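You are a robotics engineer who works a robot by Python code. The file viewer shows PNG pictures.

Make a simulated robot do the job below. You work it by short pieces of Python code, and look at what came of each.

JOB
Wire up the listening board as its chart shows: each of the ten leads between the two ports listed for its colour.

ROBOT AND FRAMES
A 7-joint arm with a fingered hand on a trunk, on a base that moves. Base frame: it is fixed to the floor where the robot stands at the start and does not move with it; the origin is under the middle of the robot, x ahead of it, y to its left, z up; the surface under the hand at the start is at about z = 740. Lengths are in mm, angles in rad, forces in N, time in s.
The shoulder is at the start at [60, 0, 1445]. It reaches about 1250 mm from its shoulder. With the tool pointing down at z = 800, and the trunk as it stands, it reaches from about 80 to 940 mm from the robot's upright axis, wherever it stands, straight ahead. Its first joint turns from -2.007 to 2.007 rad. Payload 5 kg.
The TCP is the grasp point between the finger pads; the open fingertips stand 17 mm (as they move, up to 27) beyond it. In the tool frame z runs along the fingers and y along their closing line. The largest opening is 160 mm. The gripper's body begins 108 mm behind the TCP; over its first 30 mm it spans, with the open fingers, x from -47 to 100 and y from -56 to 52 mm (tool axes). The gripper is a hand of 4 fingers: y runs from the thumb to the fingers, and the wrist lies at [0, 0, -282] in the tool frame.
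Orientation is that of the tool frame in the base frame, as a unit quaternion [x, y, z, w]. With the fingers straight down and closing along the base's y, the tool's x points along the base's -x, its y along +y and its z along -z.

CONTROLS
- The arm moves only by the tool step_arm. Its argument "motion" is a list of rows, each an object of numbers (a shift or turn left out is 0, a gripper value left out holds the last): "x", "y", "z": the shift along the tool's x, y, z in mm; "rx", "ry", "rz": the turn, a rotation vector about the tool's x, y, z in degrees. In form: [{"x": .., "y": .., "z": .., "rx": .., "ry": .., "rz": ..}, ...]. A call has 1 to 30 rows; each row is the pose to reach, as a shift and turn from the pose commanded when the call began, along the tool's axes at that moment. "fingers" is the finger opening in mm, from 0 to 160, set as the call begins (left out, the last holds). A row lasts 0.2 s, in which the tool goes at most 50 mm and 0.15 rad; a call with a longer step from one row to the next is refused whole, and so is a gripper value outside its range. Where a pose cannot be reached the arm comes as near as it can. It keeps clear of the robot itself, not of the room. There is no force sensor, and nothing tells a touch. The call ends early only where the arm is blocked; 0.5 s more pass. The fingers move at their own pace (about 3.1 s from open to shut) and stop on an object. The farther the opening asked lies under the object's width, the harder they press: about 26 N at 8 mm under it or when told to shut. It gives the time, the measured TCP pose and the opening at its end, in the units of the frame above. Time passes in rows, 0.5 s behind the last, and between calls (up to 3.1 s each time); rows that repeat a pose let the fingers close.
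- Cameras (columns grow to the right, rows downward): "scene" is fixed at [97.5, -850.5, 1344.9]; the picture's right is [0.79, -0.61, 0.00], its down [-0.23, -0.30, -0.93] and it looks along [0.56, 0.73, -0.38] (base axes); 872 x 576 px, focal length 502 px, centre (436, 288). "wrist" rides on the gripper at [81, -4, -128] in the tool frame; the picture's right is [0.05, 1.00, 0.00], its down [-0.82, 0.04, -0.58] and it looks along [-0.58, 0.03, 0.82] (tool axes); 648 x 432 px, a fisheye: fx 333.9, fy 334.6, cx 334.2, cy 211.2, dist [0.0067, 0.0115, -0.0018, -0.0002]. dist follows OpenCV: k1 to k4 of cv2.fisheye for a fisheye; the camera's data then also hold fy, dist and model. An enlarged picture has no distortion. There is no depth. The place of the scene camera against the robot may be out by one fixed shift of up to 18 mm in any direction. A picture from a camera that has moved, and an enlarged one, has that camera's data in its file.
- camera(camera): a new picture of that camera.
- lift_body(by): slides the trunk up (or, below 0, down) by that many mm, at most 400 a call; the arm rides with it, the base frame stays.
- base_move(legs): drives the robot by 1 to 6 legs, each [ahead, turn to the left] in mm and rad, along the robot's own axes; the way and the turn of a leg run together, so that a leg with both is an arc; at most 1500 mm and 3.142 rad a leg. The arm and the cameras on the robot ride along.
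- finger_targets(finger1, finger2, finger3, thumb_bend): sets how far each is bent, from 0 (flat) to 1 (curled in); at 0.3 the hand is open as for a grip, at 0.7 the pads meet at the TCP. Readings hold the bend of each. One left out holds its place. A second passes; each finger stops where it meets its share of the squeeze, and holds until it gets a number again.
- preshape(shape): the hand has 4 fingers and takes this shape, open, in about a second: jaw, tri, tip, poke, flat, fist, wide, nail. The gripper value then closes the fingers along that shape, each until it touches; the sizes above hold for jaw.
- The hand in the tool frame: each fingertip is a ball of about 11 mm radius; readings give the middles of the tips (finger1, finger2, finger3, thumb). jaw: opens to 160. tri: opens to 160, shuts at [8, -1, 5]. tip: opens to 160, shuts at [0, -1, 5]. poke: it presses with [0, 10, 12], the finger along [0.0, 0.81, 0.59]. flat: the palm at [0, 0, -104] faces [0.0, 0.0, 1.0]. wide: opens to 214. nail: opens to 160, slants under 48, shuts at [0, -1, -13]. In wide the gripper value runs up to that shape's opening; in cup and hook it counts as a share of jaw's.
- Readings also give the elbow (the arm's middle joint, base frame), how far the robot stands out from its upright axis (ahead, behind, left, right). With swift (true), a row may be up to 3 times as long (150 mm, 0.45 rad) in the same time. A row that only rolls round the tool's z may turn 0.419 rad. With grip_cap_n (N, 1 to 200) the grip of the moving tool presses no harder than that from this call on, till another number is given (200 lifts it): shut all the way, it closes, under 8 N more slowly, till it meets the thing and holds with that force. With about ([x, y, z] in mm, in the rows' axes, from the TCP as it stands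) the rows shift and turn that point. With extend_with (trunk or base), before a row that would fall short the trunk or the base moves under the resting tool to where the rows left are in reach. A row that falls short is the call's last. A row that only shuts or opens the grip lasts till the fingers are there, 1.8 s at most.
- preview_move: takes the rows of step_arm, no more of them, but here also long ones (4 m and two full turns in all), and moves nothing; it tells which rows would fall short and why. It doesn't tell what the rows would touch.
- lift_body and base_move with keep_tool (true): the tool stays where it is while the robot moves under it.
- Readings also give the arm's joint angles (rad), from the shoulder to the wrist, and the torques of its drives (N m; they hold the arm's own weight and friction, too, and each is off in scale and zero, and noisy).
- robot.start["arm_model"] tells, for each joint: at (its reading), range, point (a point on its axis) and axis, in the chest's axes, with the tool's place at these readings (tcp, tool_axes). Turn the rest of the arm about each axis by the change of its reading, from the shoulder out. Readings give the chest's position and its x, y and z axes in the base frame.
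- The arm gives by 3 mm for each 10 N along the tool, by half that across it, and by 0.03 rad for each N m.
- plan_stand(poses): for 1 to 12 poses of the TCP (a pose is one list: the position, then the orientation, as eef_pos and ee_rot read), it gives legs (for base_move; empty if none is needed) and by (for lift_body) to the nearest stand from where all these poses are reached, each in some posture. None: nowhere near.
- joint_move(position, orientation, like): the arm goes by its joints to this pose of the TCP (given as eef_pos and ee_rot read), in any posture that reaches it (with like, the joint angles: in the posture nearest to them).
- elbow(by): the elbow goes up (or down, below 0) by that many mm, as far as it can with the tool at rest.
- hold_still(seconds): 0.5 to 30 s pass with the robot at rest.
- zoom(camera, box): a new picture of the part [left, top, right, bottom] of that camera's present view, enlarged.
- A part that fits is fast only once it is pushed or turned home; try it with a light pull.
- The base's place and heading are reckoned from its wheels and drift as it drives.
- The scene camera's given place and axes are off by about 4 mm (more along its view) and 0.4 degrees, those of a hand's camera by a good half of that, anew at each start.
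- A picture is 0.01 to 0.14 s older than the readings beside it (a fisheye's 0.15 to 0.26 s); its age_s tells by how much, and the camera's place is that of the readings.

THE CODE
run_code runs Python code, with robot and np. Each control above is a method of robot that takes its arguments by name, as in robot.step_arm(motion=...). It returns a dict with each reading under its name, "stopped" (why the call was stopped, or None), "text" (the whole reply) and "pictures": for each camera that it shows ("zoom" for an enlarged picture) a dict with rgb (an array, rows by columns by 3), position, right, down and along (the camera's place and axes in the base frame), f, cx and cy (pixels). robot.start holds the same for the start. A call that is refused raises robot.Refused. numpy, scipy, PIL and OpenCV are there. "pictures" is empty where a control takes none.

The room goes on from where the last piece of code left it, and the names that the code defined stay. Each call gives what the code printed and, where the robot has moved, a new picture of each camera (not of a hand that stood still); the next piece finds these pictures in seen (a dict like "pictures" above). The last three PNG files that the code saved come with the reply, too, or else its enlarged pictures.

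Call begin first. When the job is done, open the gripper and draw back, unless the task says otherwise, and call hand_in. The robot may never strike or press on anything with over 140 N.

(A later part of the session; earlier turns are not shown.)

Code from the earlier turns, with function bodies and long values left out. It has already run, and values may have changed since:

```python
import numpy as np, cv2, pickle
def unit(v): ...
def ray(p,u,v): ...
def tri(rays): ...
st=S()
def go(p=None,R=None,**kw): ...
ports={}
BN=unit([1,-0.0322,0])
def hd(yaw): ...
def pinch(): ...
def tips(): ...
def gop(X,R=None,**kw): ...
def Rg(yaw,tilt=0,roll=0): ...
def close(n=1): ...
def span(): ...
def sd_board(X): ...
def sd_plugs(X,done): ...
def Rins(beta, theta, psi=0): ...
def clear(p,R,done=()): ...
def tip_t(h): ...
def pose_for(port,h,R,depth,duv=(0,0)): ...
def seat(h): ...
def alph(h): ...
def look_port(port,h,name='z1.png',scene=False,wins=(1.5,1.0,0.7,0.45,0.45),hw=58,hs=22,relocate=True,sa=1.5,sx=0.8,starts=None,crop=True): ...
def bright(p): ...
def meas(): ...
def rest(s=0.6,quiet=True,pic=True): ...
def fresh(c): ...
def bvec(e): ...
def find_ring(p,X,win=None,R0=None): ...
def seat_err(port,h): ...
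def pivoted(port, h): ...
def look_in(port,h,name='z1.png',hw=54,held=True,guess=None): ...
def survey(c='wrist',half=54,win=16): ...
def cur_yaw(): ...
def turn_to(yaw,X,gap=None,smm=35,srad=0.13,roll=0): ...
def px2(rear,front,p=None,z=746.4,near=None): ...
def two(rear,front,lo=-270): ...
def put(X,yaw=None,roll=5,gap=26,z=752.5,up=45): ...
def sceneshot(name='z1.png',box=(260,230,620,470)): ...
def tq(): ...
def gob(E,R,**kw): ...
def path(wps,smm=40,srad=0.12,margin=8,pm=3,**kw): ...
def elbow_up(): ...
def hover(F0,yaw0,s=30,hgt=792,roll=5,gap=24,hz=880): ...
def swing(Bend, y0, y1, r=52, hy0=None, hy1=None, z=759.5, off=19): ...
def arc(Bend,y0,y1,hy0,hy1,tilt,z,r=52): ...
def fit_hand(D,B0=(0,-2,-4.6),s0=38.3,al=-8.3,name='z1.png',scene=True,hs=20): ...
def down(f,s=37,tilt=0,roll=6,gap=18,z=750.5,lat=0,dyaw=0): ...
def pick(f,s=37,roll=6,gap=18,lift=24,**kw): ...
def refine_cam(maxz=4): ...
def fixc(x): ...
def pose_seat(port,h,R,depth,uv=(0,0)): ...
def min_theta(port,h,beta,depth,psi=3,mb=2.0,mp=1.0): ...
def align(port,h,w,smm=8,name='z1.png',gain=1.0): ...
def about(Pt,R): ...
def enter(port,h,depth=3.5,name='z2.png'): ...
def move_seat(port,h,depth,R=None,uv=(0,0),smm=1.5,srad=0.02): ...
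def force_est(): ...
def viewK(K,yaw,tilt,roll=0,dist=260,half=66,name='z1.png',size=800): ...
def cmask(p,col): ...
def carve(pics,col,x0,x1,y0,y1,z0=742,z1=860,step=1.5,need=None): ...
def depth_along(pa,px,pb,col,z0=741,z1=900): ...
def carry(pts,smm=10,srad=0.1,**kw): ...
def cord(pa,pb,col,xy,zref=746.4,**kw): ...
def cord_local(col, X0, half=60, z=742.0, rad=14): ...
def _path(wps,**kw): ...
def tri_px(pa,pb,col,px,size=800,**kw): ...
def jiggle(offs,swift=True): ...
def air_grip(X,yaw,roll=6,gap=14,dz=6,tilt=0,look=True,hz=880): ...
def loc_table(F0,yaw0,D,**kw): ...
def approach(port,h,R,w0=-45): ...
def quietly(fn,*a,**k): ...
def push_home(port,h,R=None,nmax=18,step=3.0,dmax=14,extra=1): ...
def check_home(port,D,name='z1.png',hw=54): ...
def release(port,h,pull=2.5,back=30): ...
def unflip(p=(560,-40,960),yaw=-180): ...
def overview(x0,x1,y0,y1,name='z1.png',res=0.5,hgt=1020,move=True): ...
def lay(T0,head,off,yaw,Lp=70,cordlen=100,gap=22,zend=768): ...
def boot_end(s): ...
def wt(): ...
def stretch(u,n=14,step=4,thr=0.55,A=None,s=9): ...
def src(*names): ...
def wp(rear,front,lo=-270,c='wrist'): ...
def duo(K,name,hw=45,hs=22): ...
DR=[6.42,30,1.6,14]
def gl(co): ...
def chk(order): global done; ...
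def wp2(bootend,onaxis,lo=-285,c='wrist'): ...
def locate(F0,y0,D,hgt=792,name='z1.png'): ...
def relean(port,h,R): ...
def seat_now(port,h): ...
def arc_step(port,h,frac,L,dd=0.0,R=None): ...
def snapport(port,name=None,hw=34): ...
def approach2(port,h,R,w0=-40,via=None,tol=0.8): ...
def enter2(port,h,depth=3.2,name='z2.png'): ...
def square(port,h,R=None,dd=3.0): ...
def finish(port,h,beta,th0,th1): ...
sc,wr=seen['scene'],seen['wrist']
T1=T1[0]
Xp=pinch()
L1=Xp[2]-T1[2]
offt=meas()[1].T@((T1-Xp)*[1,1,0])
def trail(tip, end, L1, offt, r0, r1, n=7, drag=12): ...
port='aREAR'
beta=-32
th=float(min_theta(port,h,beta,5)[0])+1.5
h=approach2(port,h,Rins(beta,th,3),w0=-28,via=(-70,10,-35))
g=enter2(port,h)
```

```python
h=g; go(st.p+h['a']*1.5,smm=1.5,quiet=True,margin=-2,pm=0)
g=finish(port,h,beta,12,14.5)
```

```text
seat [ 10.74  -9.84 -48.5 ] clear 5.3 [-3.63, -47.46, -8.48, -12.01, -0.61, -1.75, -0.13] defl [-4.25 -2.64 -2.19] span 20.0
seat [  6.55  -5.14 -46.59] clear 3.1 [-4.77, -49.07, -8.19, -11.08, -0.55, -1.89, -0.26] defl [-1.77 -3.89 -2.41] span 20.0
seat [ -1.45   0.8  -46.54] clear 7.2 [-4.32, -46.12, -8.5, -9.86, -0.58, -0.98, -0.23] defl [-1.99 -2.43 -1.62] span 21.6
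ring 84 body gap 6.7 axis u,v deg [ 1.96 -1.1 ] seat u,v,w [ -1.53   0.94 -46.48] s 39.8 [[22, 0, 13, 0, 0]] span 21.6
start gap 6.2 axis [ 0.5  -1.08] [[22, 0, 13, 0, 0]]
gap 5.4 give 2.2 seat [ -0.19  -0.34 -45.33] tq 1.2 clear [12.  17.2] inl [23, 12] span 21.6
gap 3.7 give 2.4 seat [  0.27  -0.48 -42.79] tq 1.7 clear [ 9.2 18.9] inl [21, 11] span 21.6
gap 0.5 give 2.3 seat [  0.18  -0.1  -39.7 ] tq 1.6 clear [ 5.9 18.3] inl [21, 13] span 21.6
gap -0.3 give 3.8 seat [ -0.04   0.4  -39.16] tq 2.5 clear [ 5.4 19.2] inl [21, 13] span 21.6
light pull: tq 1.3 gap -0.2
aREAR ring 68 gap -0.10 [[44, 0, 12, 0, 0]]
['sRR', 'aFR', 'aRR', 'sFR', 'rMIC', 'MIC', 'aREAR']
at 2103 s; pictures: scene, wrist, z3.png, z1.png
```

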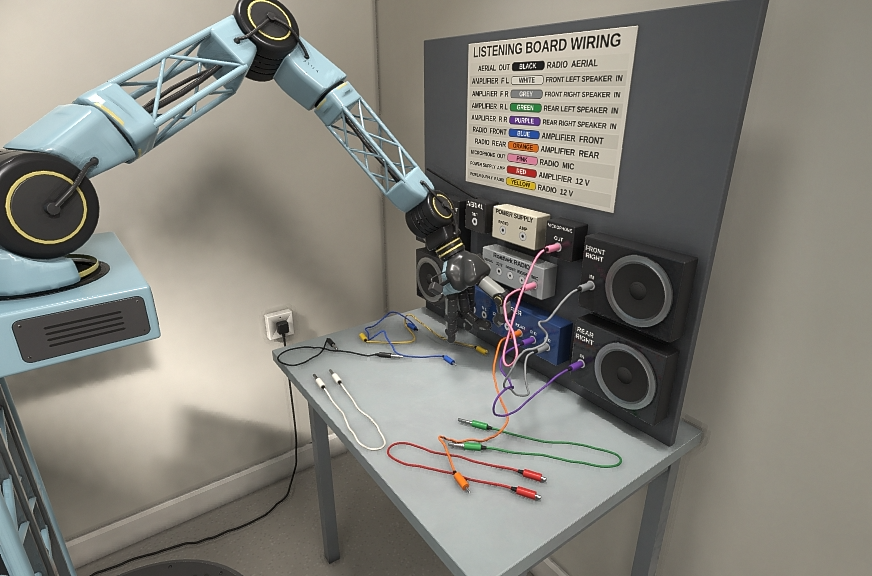

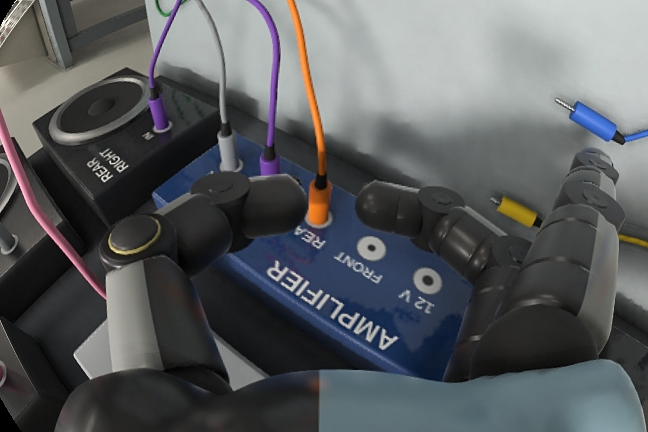

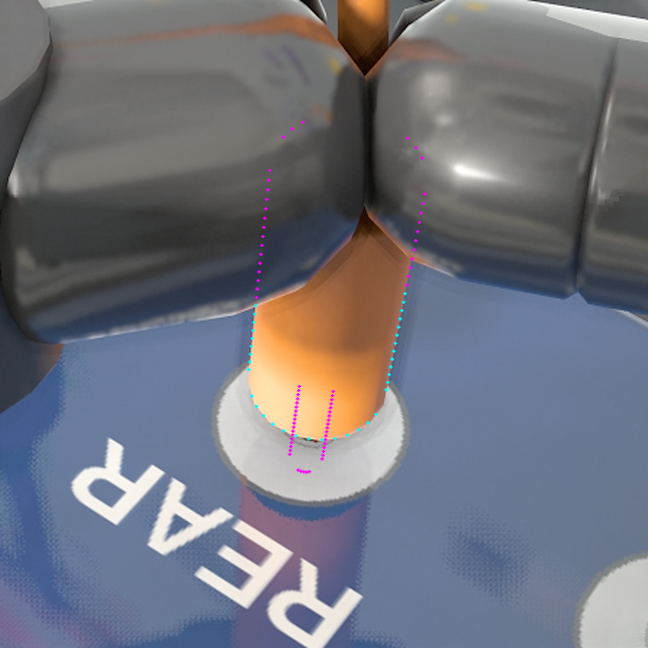

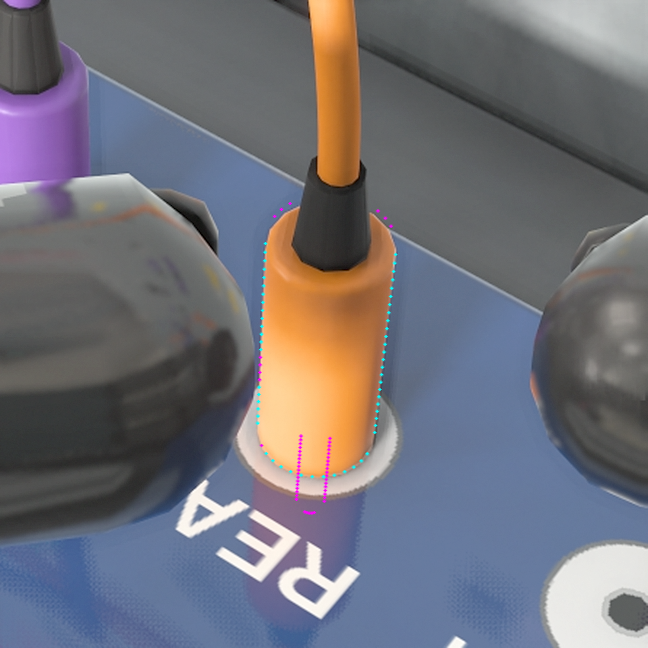

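```python
def retreat(dy=60,dx=-130,dz=30):
    go(st.p+[-25,dy,dz],quiet=True,smm=15,margin=3,pm=0); go(st.p+[dx,0,20],quiet=True)
retreat()
gop([600,-130,930],Rg(-20,0,0),quiet=True)
F0,y0=wp((456,476),(464,487),c='scene')
turn_to(y0,[540,-250,900])
f=locate(F0,y0,DR)
```

```text
F [ 515.17 -380.64  746.4 ] yaw -101.50442867087418
q [0.51, 0.876, -0.187, 2.04, 0.878, 0.23, -1.279]
plug F [ 521.07 -380.86  746.39] yaw -101.1 pitch 0.0 [[35, 10, 2, 0, 0]]
plug F [ 522.73 -372.35  746.39] yaw -101.2 pitch -0.1 [[48, 21, 13, 1, 4]]
[ 522.73 -372.35  746.39] -101.2 [[48, 21, 13, 1, 4]]
at 2113 s; pictures: scene, wrist, z1.png
```

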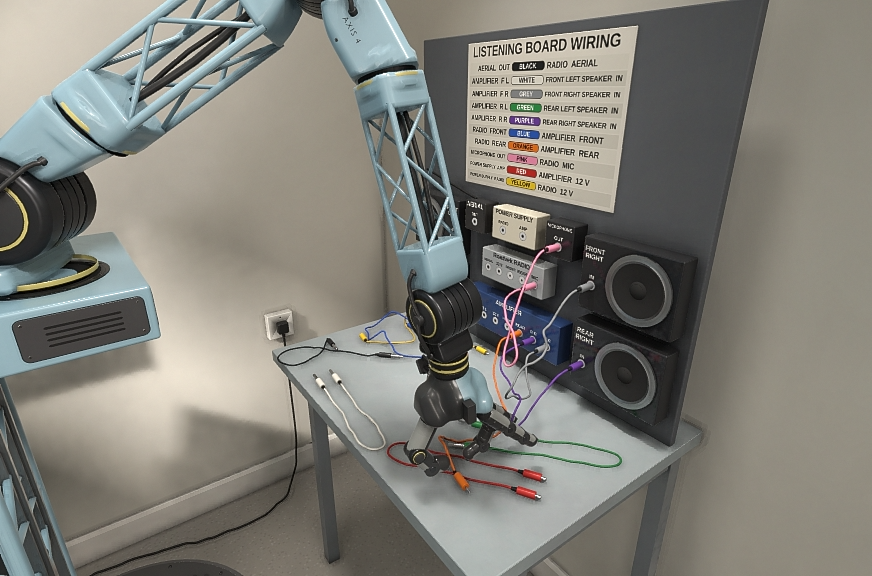

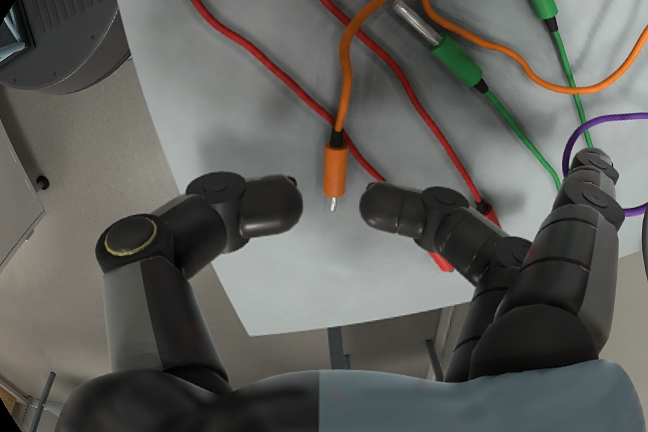

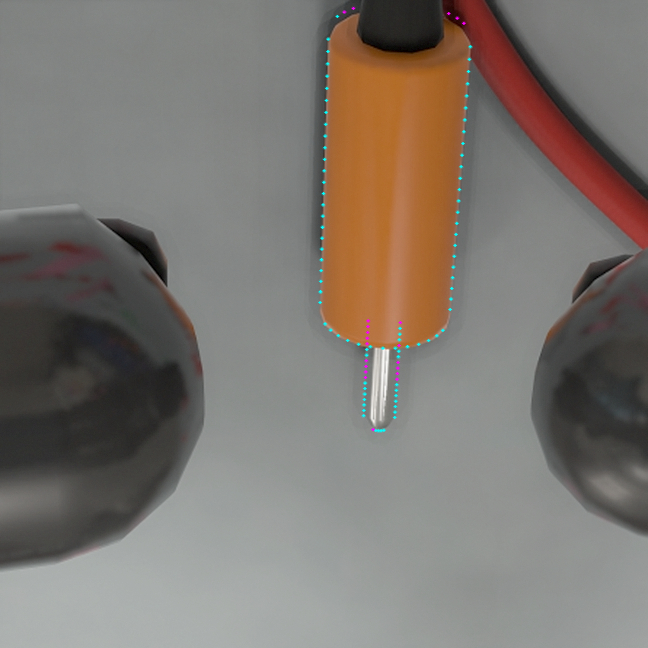

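```python
def shift(f,boot,yaw,via=None,s=8,lift=25):
    down(f,s=s,gap=19,z=752.5); close(1)
    go(st.p+[0,0,lift],smm=8,quiet=True); print(span())
    Xb=np.array([boot[0],boot[1],0])+(40-s)*hd(yaw)
    carry((via or [])+[(Xb+[0,0,780],(yaw,0,5))],smm=12)
    put(Xb[:2],yaw=yaw,up=40)
    return np.array([boot[0],boot[1],746.4])+40*hd(yaw),yaw
F0,y0=shift(f,(500,-410),-120)
```

```text
down err along -0.6 left -0.5 z -0.8 tips z [765.77 752.44 767.78 751.54] gap 19.0
closed gap 4.9 span 27.7 [ -0.7  12.  -12.9] [  0.6 -15.7 -14.5]
27.1
at 2127 s; pictures: scene, wrist
```

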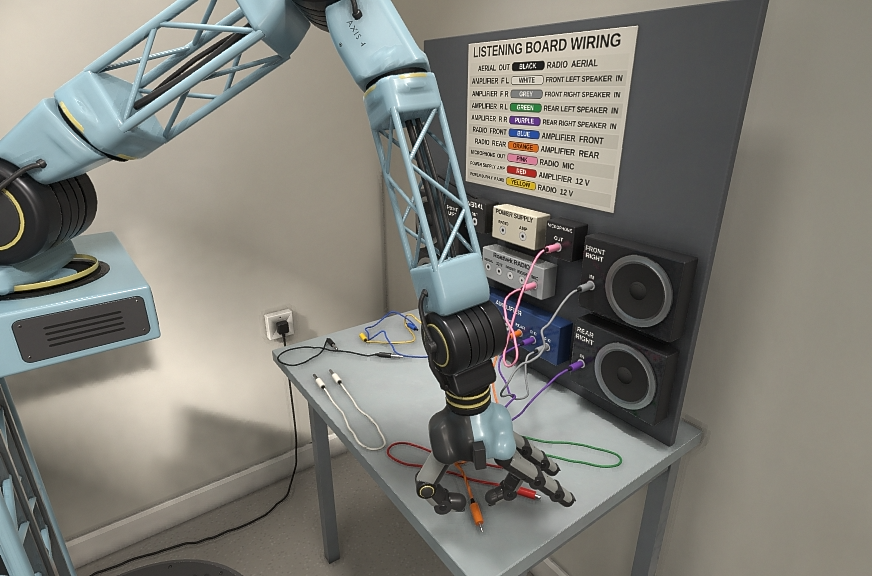

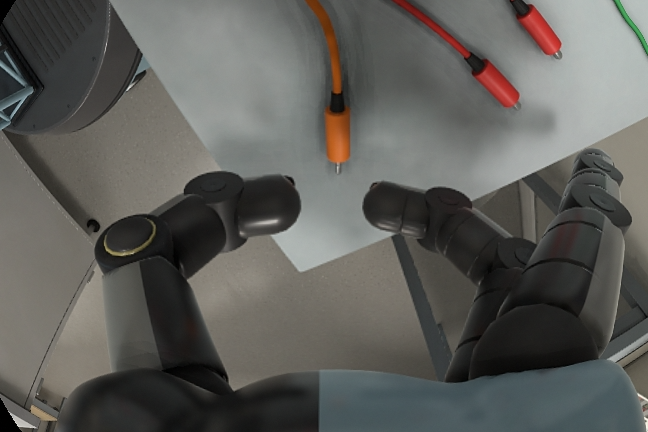

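```python
F0,y0=wp2((338,94),(339,160))
f=locate(F0,y0,DR,name='z3.png')
pick(f,s=37,gap=18)
carry([((505,-360,880),(-115,0,5)),((540,-200,1000),(-75,0,0)),((620,-110,1020),(-45,0,0)),((665,-100,1010),(-40,-5,-10))],smm=18,srad=0.1)
rest(); sceneshot('z2.png',(380,220,640,480)); h=fit_hand(DR)
port='rREAR'; beta=-32; print([min_theta(port,h,beta,d) for d in (0,5,14)])
```

```text
F [ 488.83 -445.94  746.4 ] yaw -115.70250198576491
q [0.534, 0.909, -0.29, 1.969, 0.925, 0.319, -1.145]
plug F [ 491.6  -441.54  746.4 ] yaw -115.6 pitch -0.0 [[41, 11, 8, 0, 0]]
plug F [ 491.6  -441.54  746.4 ] yaw -115.6 pitch -0.0 [[41, 11, 8, 0, 0]]
[ 491.6  -441.54  746.4 ] -115.6 [[41, 11, 8, 0, 0]]
down err along 1.0 left -1.2 z 0.7 tips z [764.28 752.65 766.3  749.98] gap 17.6
closed gap 0.9 span 22.2 [  0.1   7.6 -13.2] [  0.3 -14.6 -15.4]
span 22.2
seat [-1.55 -5.11] s 38.8 alpha -8.7 side 1.6 [[17, 11, 0, 0, 1], [8, 16, 7, 0, 5]] span 20.8
[(np.float64(7.0), array([  3.1,  16.2, 152.8])), (np.float64(9.0), array([  2.6,  15. , 151.7])), (np.float64(13.0), array([  2.8,  14.3, 149.5]))]
at 2146 s; pictures: scene, wrist, z3.png, z2.png, z1.png
```

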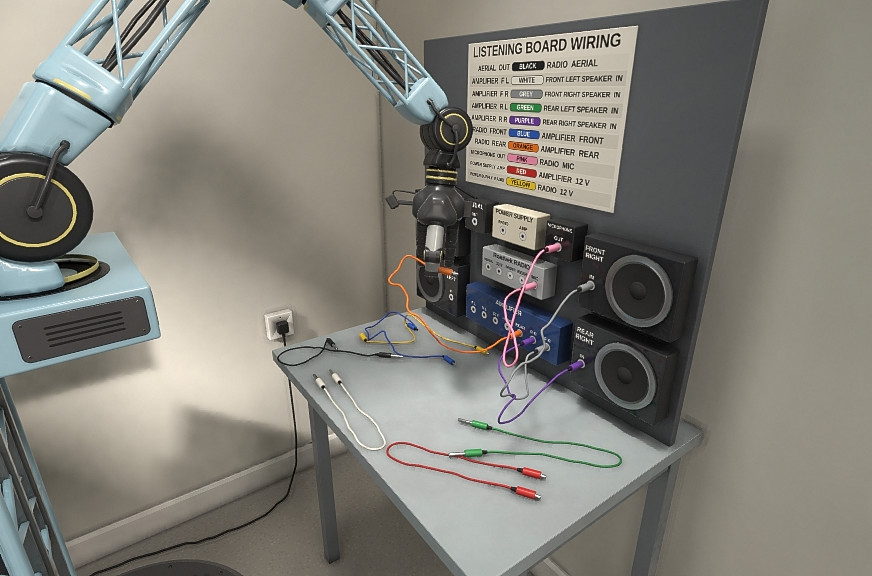

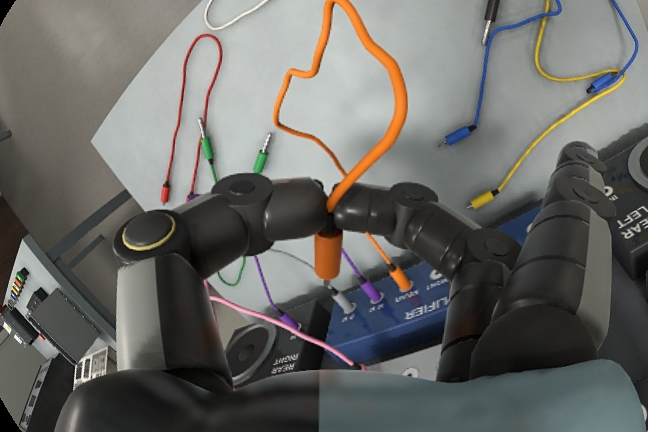

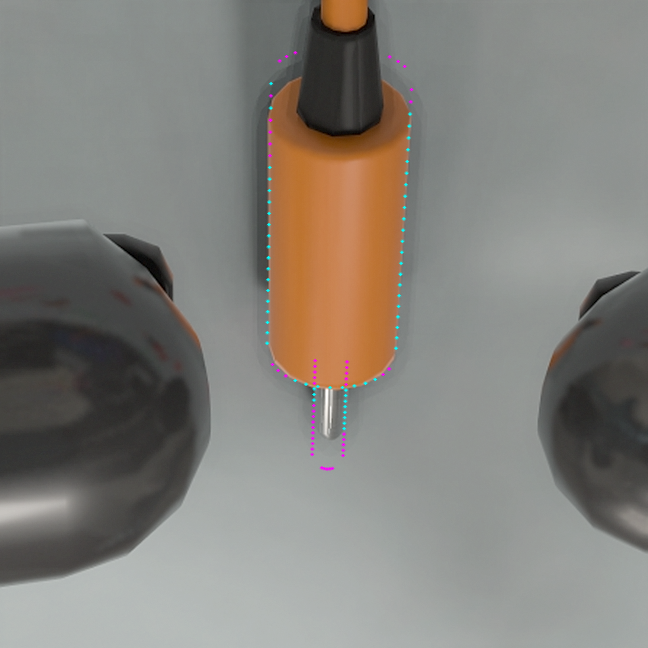

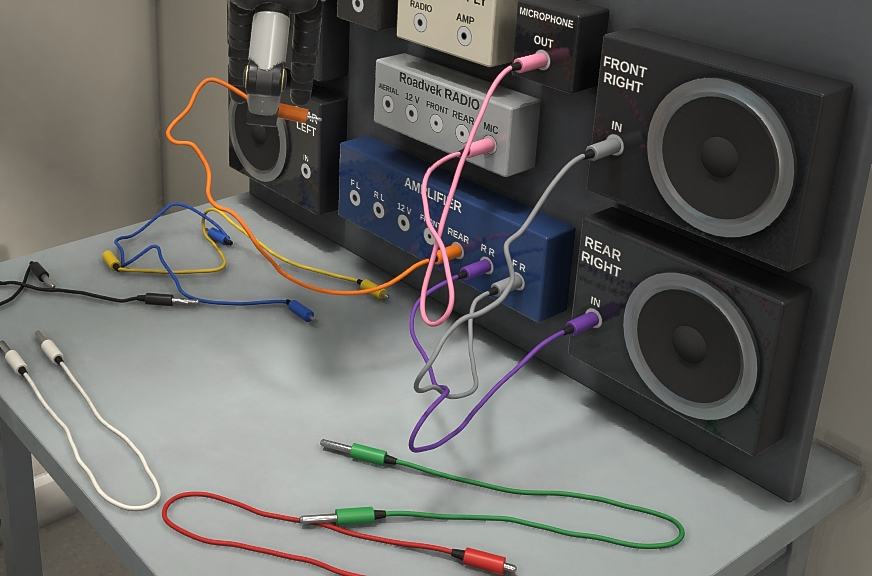

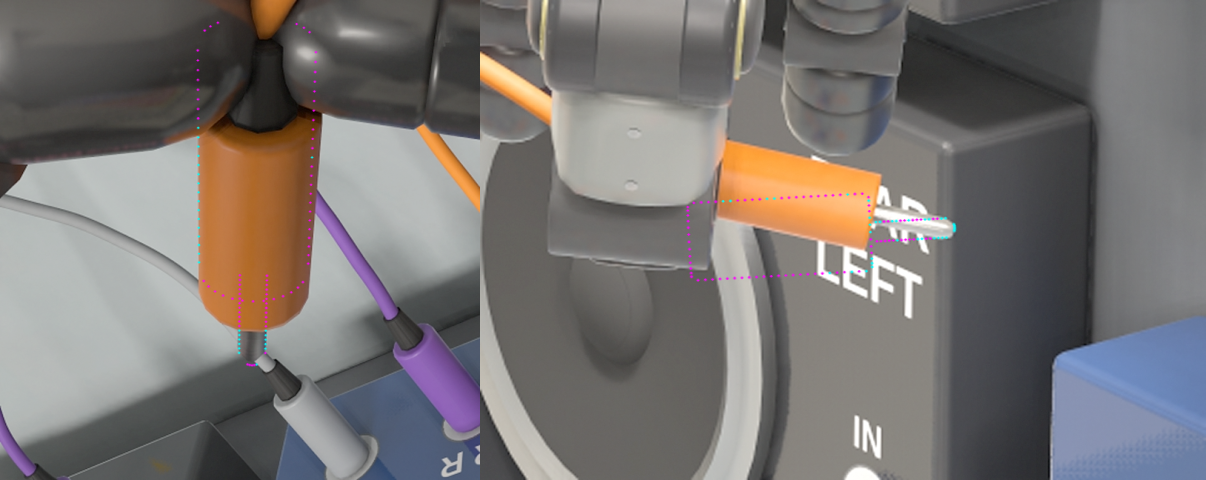

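```python
h=fit_hand(DR,B0=(0,-2,-16),s0=39,al=12)
for b_ in (-40,-32): print(b_,[min_theta(port,h,b_,d) for d in (0,5,14)])
print(tips())
```

```text
seat [ -0.09 -14.39] s 38.3 alpha 7.6 side -0.9 [[15, 0, 0, 0, 5], [15, 5, 9, 0, 0]] span 20.8
-40 [(np.float64(8.0), array([  3.5,   9.9, 131.7])), (np.float64(10.0), array([  2.8,   8.7, 130.7])), (np.float64(14.0), array([  2.4,   8.3, 128.8]))]
-32 [(np.float64(8.0), array([  3.5,   7. , 145.3])), (np.float64(10.0), array([  2.8,   5.6, 144.2])), (np.float64(14.0), array([  2.4,   5.2, 142.1]))]
[[ 716.7     9.63  988.36]
 [ 668.49  -93.98 1007.78]
 [ 763.78  -27.44  986.32]
 [ 655.06 -108.81 1014.24]]
at 2146 s; pictures: z1.png
```

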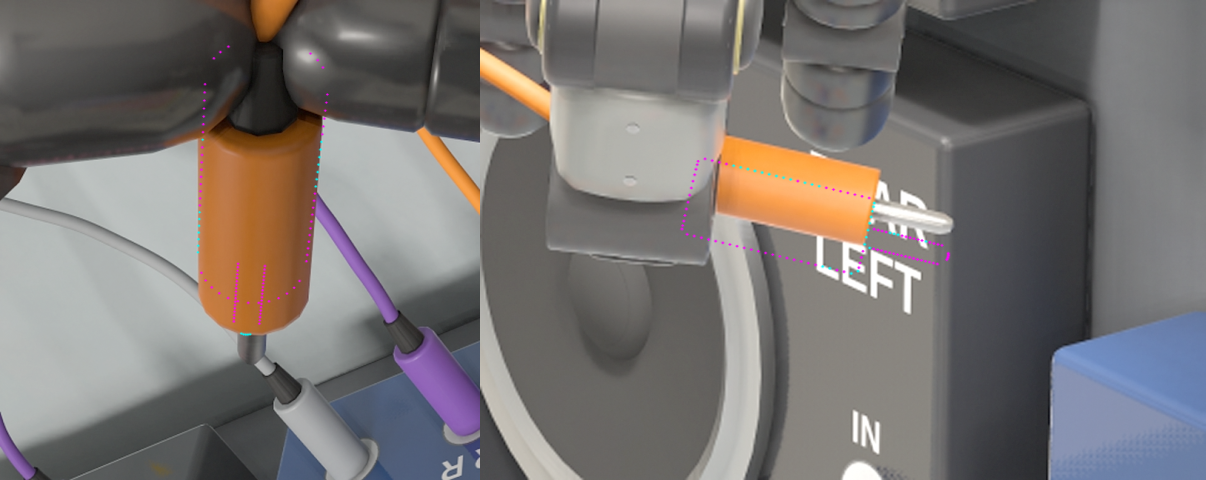

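```python
A_=ports['aREAR']-BN*40; u_=unit(hd(128)+[0,0,0.08])
carry([((600,-30,990),(-110,0,0)),((570,60,940),(-180,0,0)),(A_+u_*420,(-232,0,0))],smm=18,srad=0.12); rest(); sceneshot('z2.png',(270,230,560,440))
stretch(u_,n=20,step=4,thr=0.5); print(np.linalg.norm(pinch()-A_),span()); sceneshot('z1.png',(270,230,560,440))
```

```text
0.21 0.22 0.29 0.1 0.08 0.14 0.21 0.31 0.16 0.22 0.18 0.16 0.18 0.38 0.2 0.48 0.46 0.8 491.72414388113714 20.8
at 2165 s; pictures: scene, wrist, z2.png, z1.png
```

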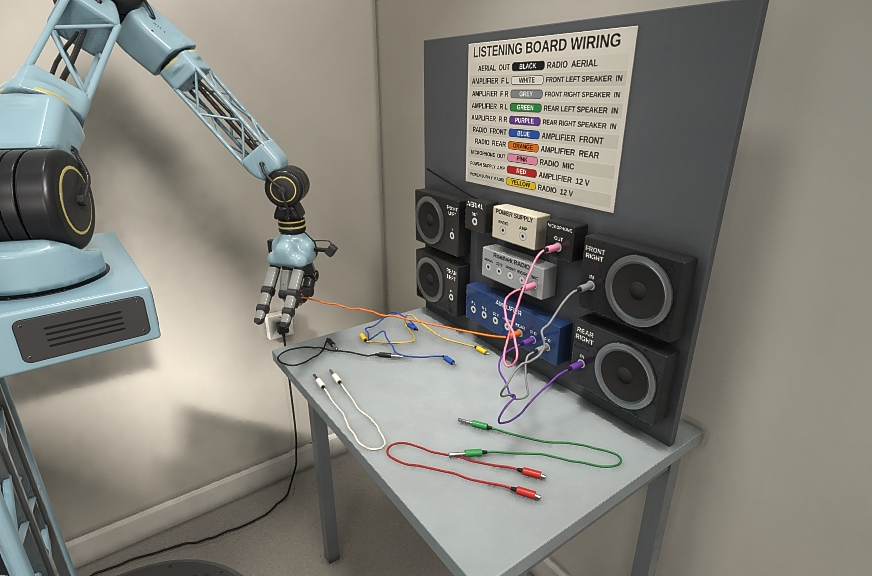

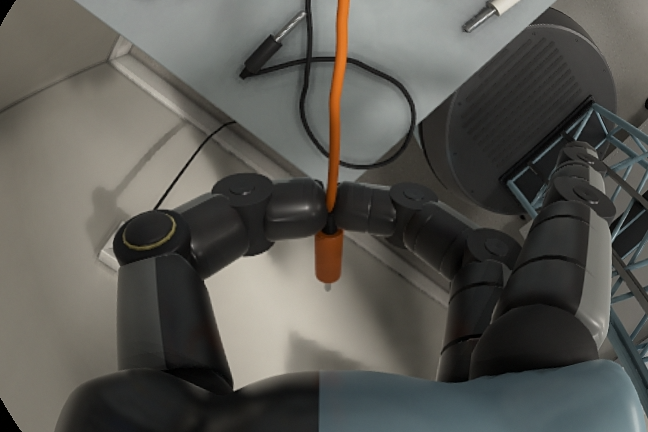

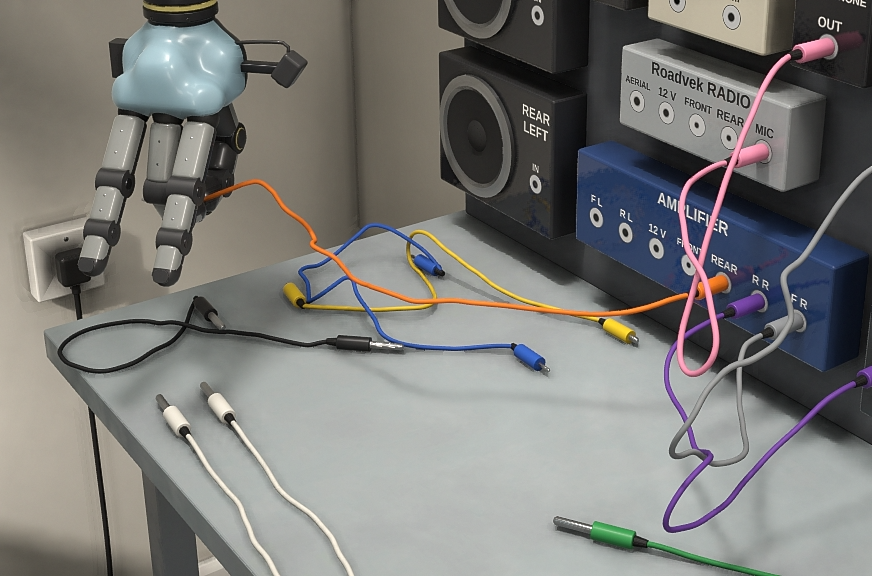

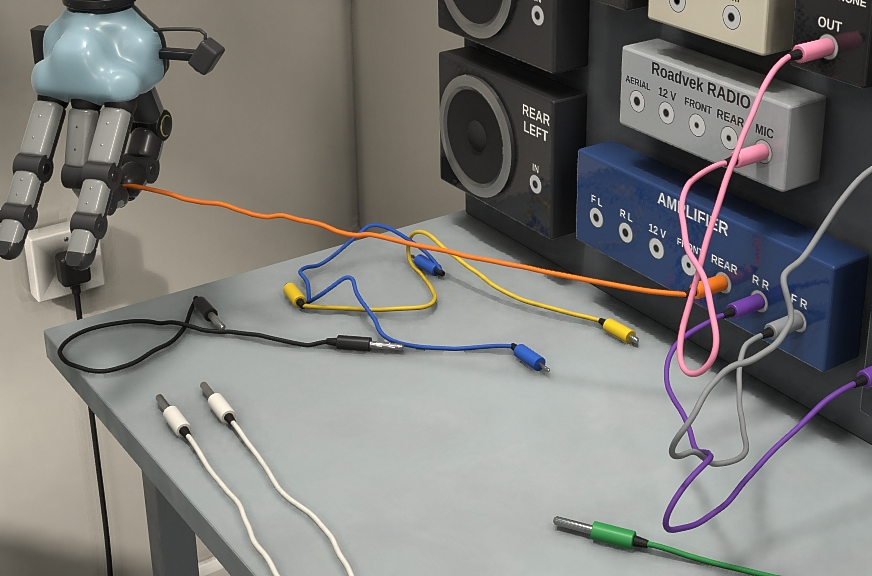

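```python
go(st.p+u_*2,smm=2,quiet=True); rest(0.8,pic=False)
carry([(A_+u_*430,(-232,0,0)),((500,20,880),(-205,0,0)),((470,-170,870),(-175,0,0)),((480,-340,850),(-145,0,0)),((495,-425,800),(-130,0,5))],smm=20,srad=0.1)
put((495,-425),yaw=-130,z=753,up=42,gap=22)
```

```text
at 2179 s; pictures: scene, wrist
```

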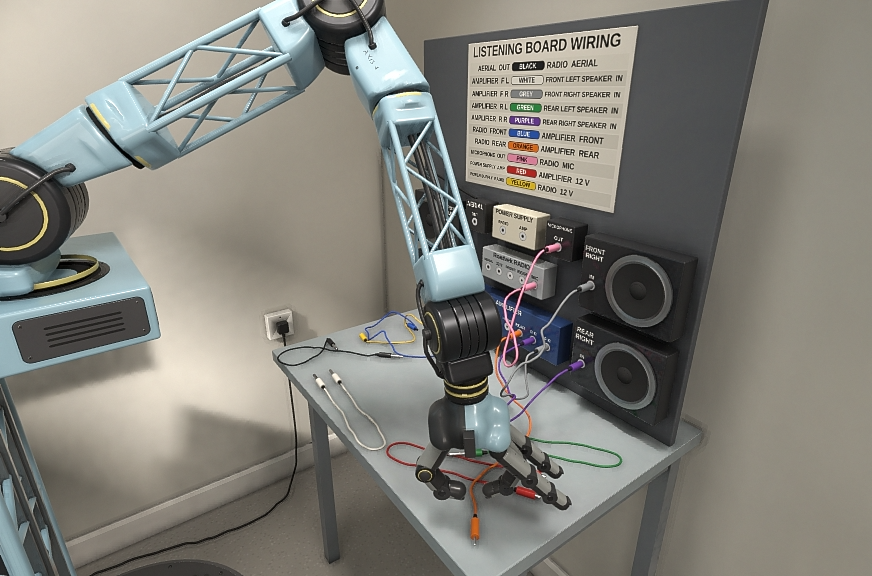

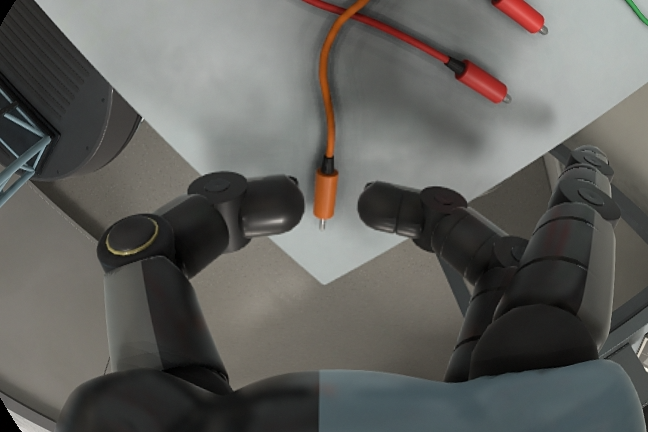

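```python
def good(f): i=f['inl'][0]; return i[0]>=44 and i[2]>=11
F0,y0=wp2((329,158),(323,222))
f=locate(F0,y0,DR,name='z3.png')
if good(f):
    pick(f,s=37,gap=18)
    carry([((500,-370,880),(-125,0,5)),((540,-200,1000),(-75,0,0)),((620,-110,1020),(-45,0,0)),((665,-100,1010),(-40,-5,-10))],smm=18,srad=0.1)
    rest(); sceneshot('z2.png',(380,220,640,480)); h=fit_hand(DR)
    print([min_theta(port,h,beta,d) for d in (0,5,14)])
```

```text
F [ 469.24 -455.05  746.4 ] yaw -132.3161819965532
q [0.269, 1.03, -0.648, 1.974, 1.34, 0.55, -1.154]
plug F [ 469.07 -455.23  746.39] yaw -132.4 pitch -0.0 [[48, 24, 13, 0, 0]]
[ 469.07 -455.23  746.39] -132.4 [[48, 24, 13, 0, 0]]
down err along 0.0 left -1.0 z 1.4 tips z [767.46 753.94 767.62 751.88] gap 17.8
closed gap 0.3 span 22.2 [ -0.1   7.9 -11.9] [ -0.5 -14.3 -13.7]
span 21.1
seat [-2.83 -4.55] s 38.8 alpha -7.5 side -0.4 [[31, 27, 13, 0, 5], [41, 23, 5, 2, 5]] span 21.1
[(np.float64(7.0), array([  3.2,  17. , 152.6])), (np.float64(9.0), array([  2.8,  15.8, 151.5])), (np.float64(13.0), array([  3. ,  15. , 149.2]))]
at 2198 s; pictures: scene, wrist, z3.png, z2.png, z1.png
```

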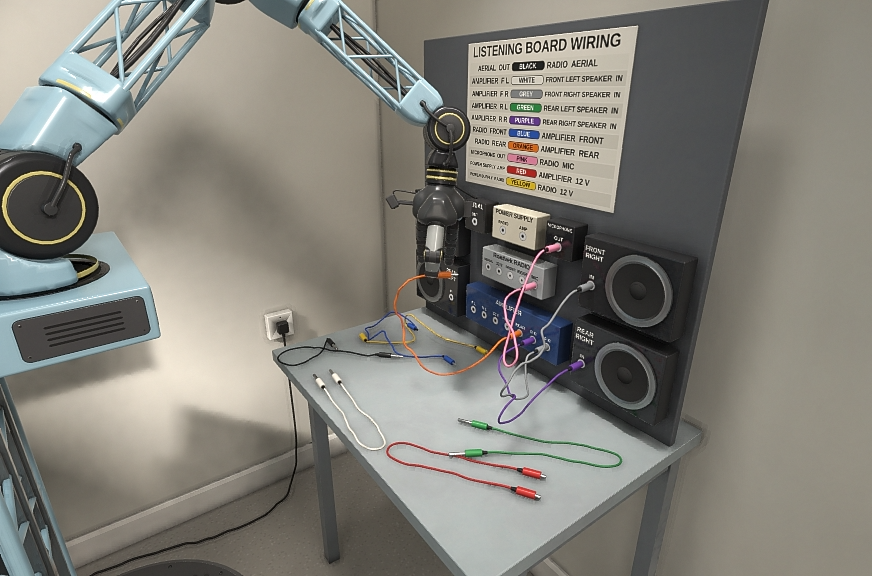

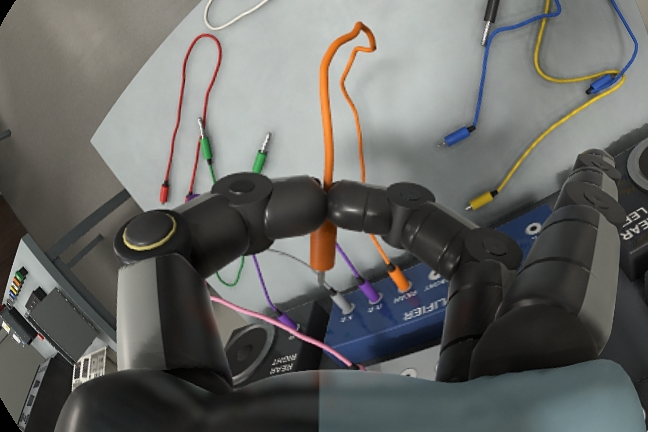

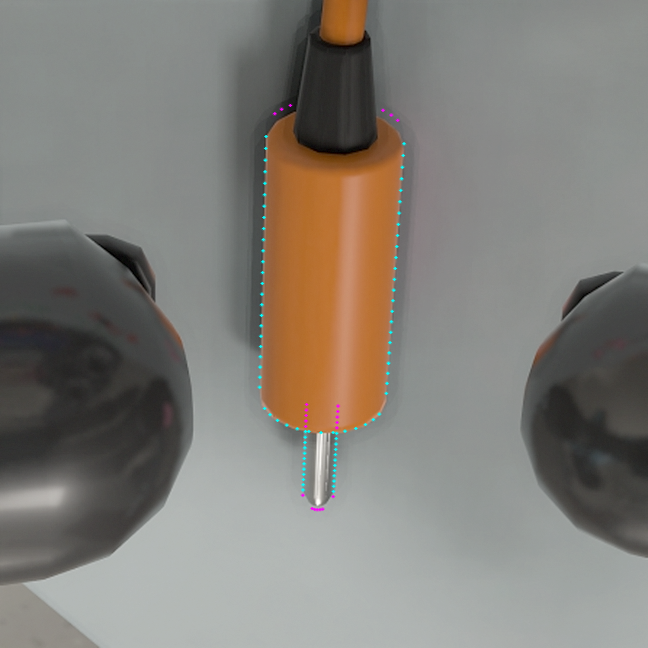

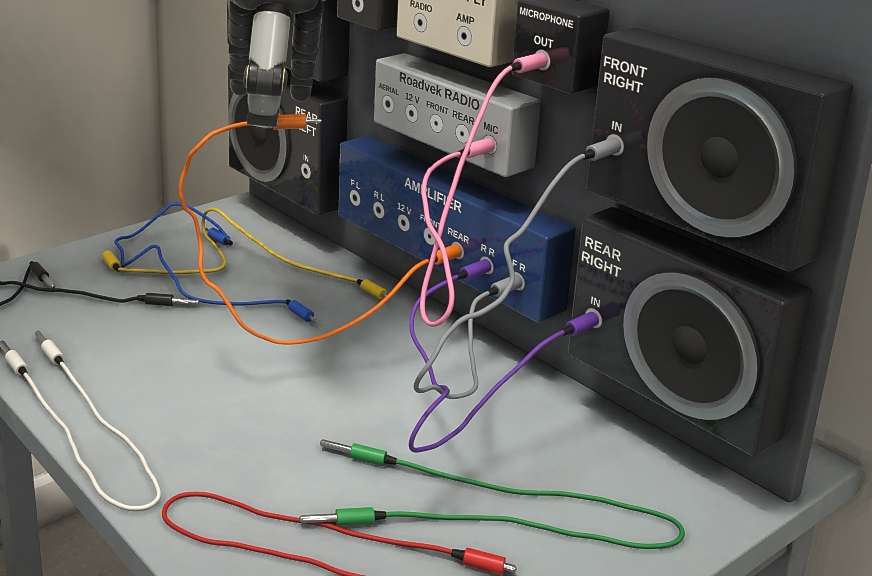

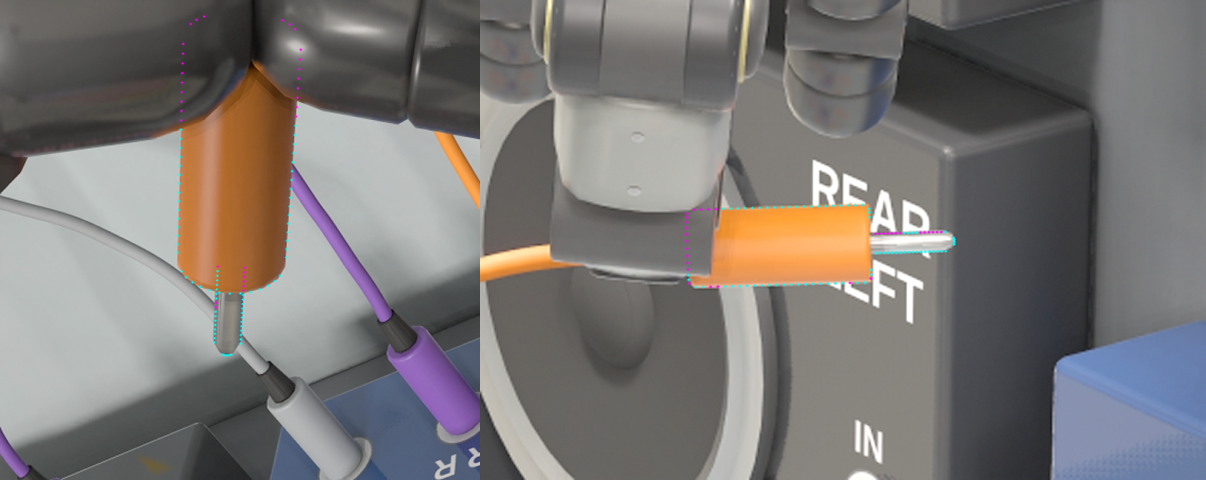

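```python
elbow_up(); print(st.last['joint angles'])
h=approach2(port,h,Rins(beta,10.5,3),w0=-28,via=(-60,15,-35)); g=enter2(port,h,depth=3.8)
```

```text
[-0.077, 0.623, -0.26, 1.813, 0.065, 0.888, -1.059]
ring 17.73/120 tip-port u,v,w [  0.93  -0.45 -29.52] axis u,v deg [-10.93  13.76] | seat [-3.04 -4.55] s 38.6 alpha -7.3 side -1.1 shift [ 0.38  0.24 -0.3 ] [[31, 24, 13, 0, 5]] span 21.1
ring 17.81/114 tip-port u,v,w [  0.7    0.21 -12.43] axis u,v deg [-10.86  13.84] | seat [-2.86 -4.56] s 38.6 alpha -7.3 side -1.1 shift [ 0.8  -0.39  0.18] [[30, 24, 12, 0, 5]] span 21.1
ring 17.79/113 tip-port u,v,w [ 0.23 -0.45 -3.84] axis u,v deg [-10.76  13.9 ] | seat [-2.91 -4.55] s 38.6 alpha -7.4 side -1.1 shift [0.1  0.57 0.05] [[31, 22, 13, 0, 4]] span 21.1
ring 17.64/102 tip-port u,v,w [-0.18 -0.02  2.56] axis u,v deg [-10.7  13.9] | seat [-2.92 -4.53] s 38.3 alpha -7.3 side -1.2 shift [ 1.11 -1.19 -0.73] [[29, 22, 13, 0, 5]] span 21.1
wrist torque change 0.8 clear 4.9
at 2210 s; pictures: scene, wrist, z1.png, z2.png
```

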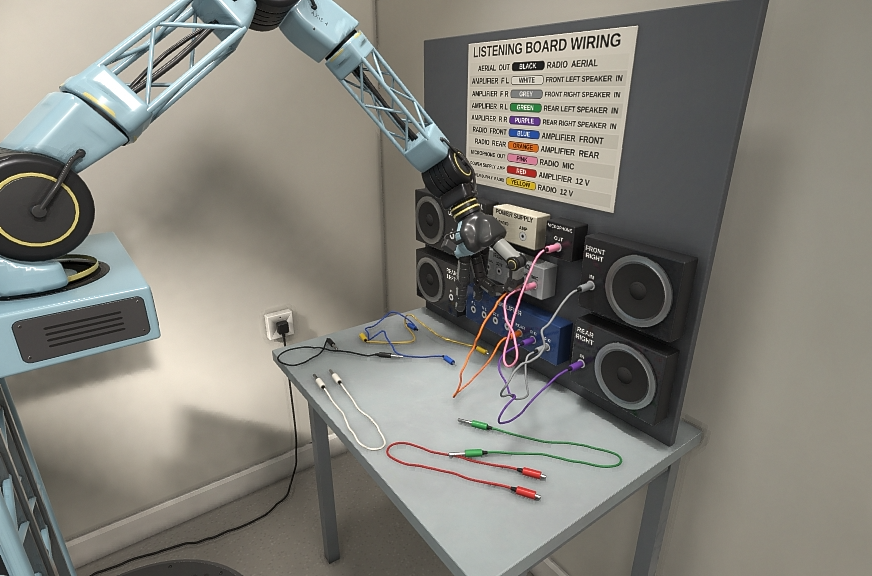

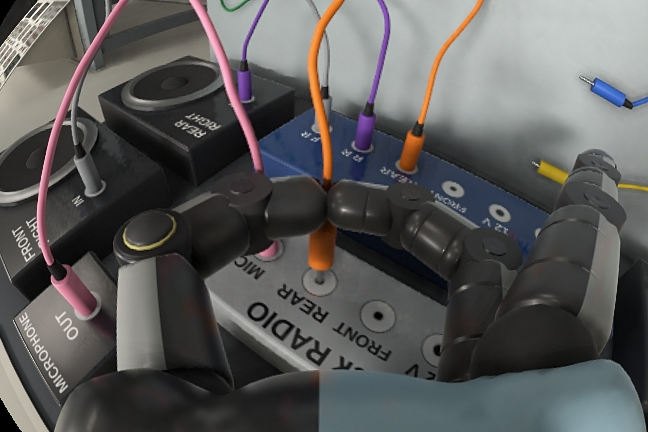

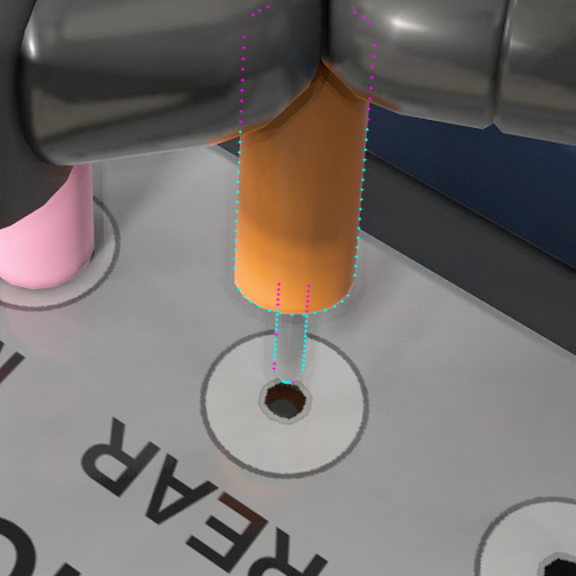

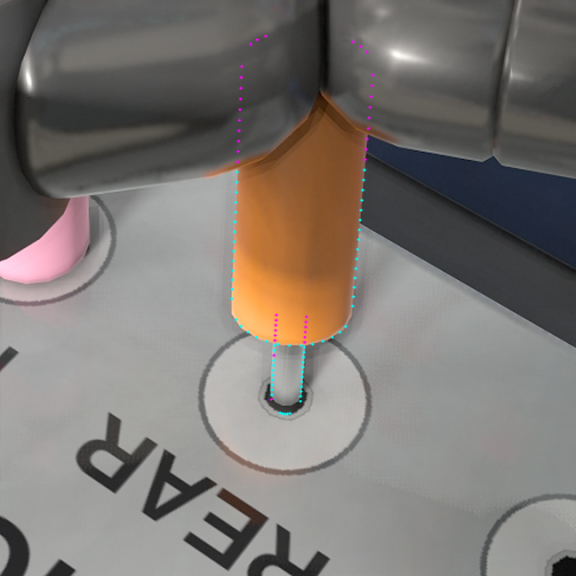

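```python
h=g; g=finish(port,h,beta,12,14.5)
```

```text
seat [  6.83  -9.17 -47.51] clear 4.9 [-1.89, -43.03, -4.7, -12.04, -0.97, -0.58, -0.12] defl [-2.31 -0.55 -1.12] span 21.1
seat [  4.49  -5.17 -48.21] clear 5.3 [-2.52, -41.96, -4.12, -12.26, -0.91, -0.6, -0.22] defl [-3.07 -1.61 -1.71] span 20.7
seat [ -1.41  -0.36 -47.96] clear 8.0 [-2.37, -42.46, -4.31, -12.44, -0.89, -0.84, -0.13] defl [-3.32 -0.17 -2.07] span 21.8
ring 85 body gap 8.6 axis u,v deg [ 1.49 -1.42] seat u,v,w [ -1.29   0.99 -47.24] s 38.6 [[22, 0, 12, 0, 0]] span 21.8
start gap 8.0 axis [ 1.03 -0.68] [[21, 0, 12, 0, 0]]
gap 5.8 give 0.2 seat [ -0.06   0.23 -44.26] tq 0.5 clear [11.7 15.9] inl [22, 12] span 23.8
gap 4.4 give 1.9 seat [  0.19   0.22 -42.99] tq 1.8 clear [10.1 16.2] inl [22, 13] span 23.8
gap 1.7 give 2.2 seat [ -0.8    0.78 -40.48] tq 1.9 clear [ 7.6 16.1] inl [21, 13] span 23.8
gap -0.4 give 2.1 seat [  0.38  -0.14 -37.38] tq 2.0 clear [ 4.6 15.7] inl [23, 12] span 23.8
gap -0.3 give 4.3 seat [  0.51  -0.24 -37.56] tq 3.4 clear [ 4.6 15.4] inl [22, 13] span 23.1
light pull: tq 1.4 gap -0.2
rREAR ring 62 gap -0.17 [[42, 0, 13, 0, 0]]
['sRR', 'aFR', 'aRR', 'sFR', 'rMIC', 'MIC', 'aREAR', 'rREAR']
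at 2231 s; pictures: scene, wrist, z3.png, z1.png
```

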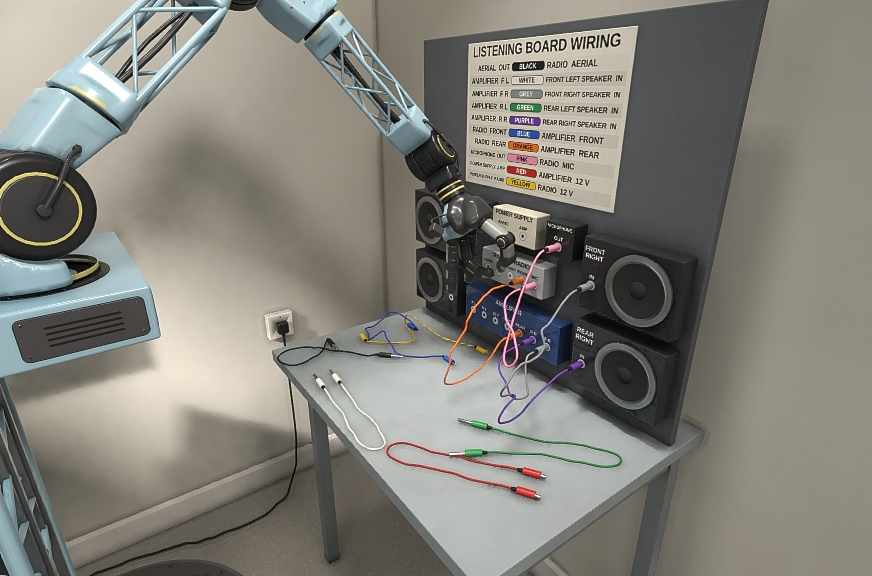

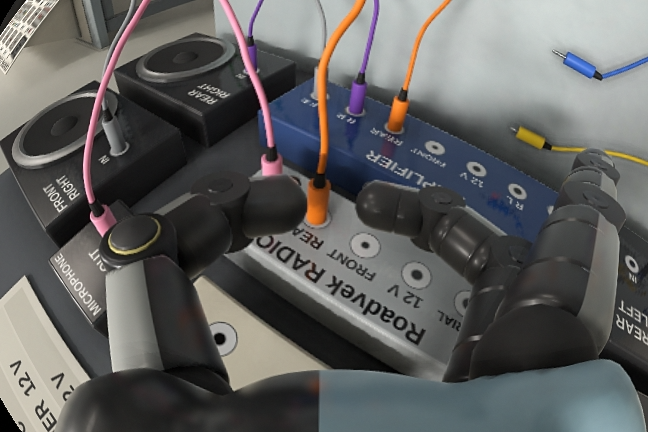

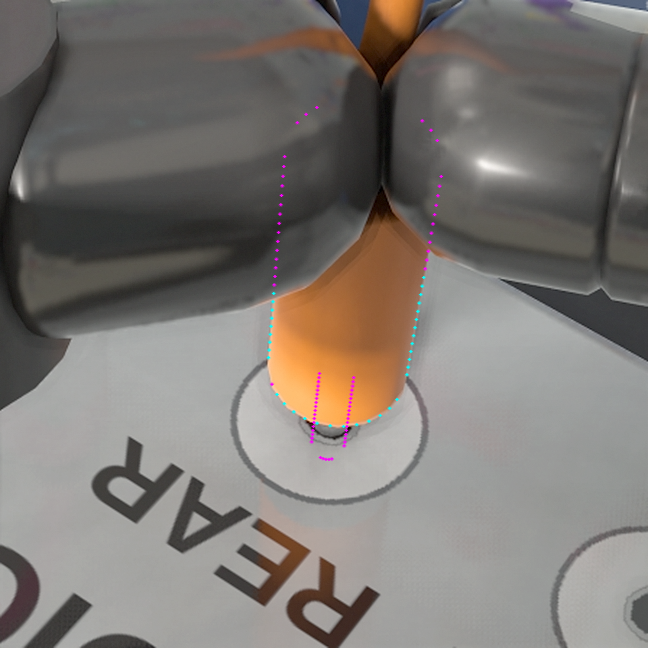

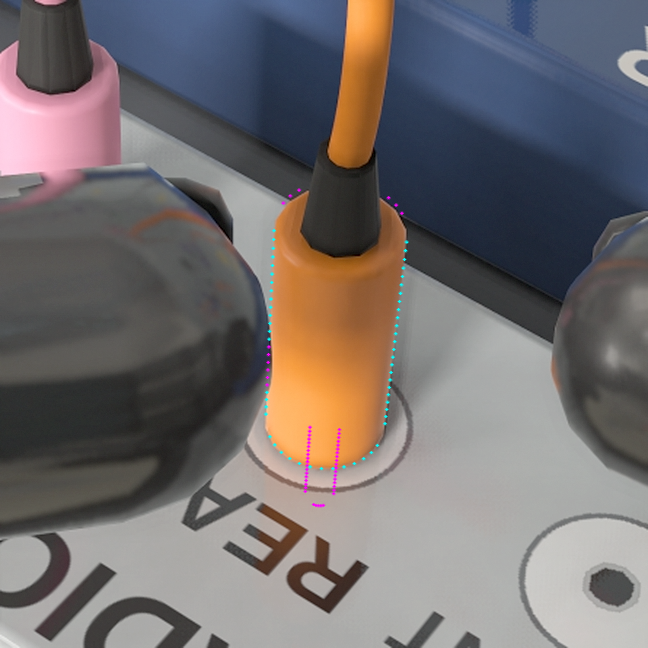

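```python
retreat(dy=70,dx=-120)
z=overview(520,880,-240,270,res=0.5,hgt=1020)
sceneshot('z2.png',(280,270,560,430))
```

```text
at 2242 s; pictures: scene, wrist, z1.png, z2.png
```

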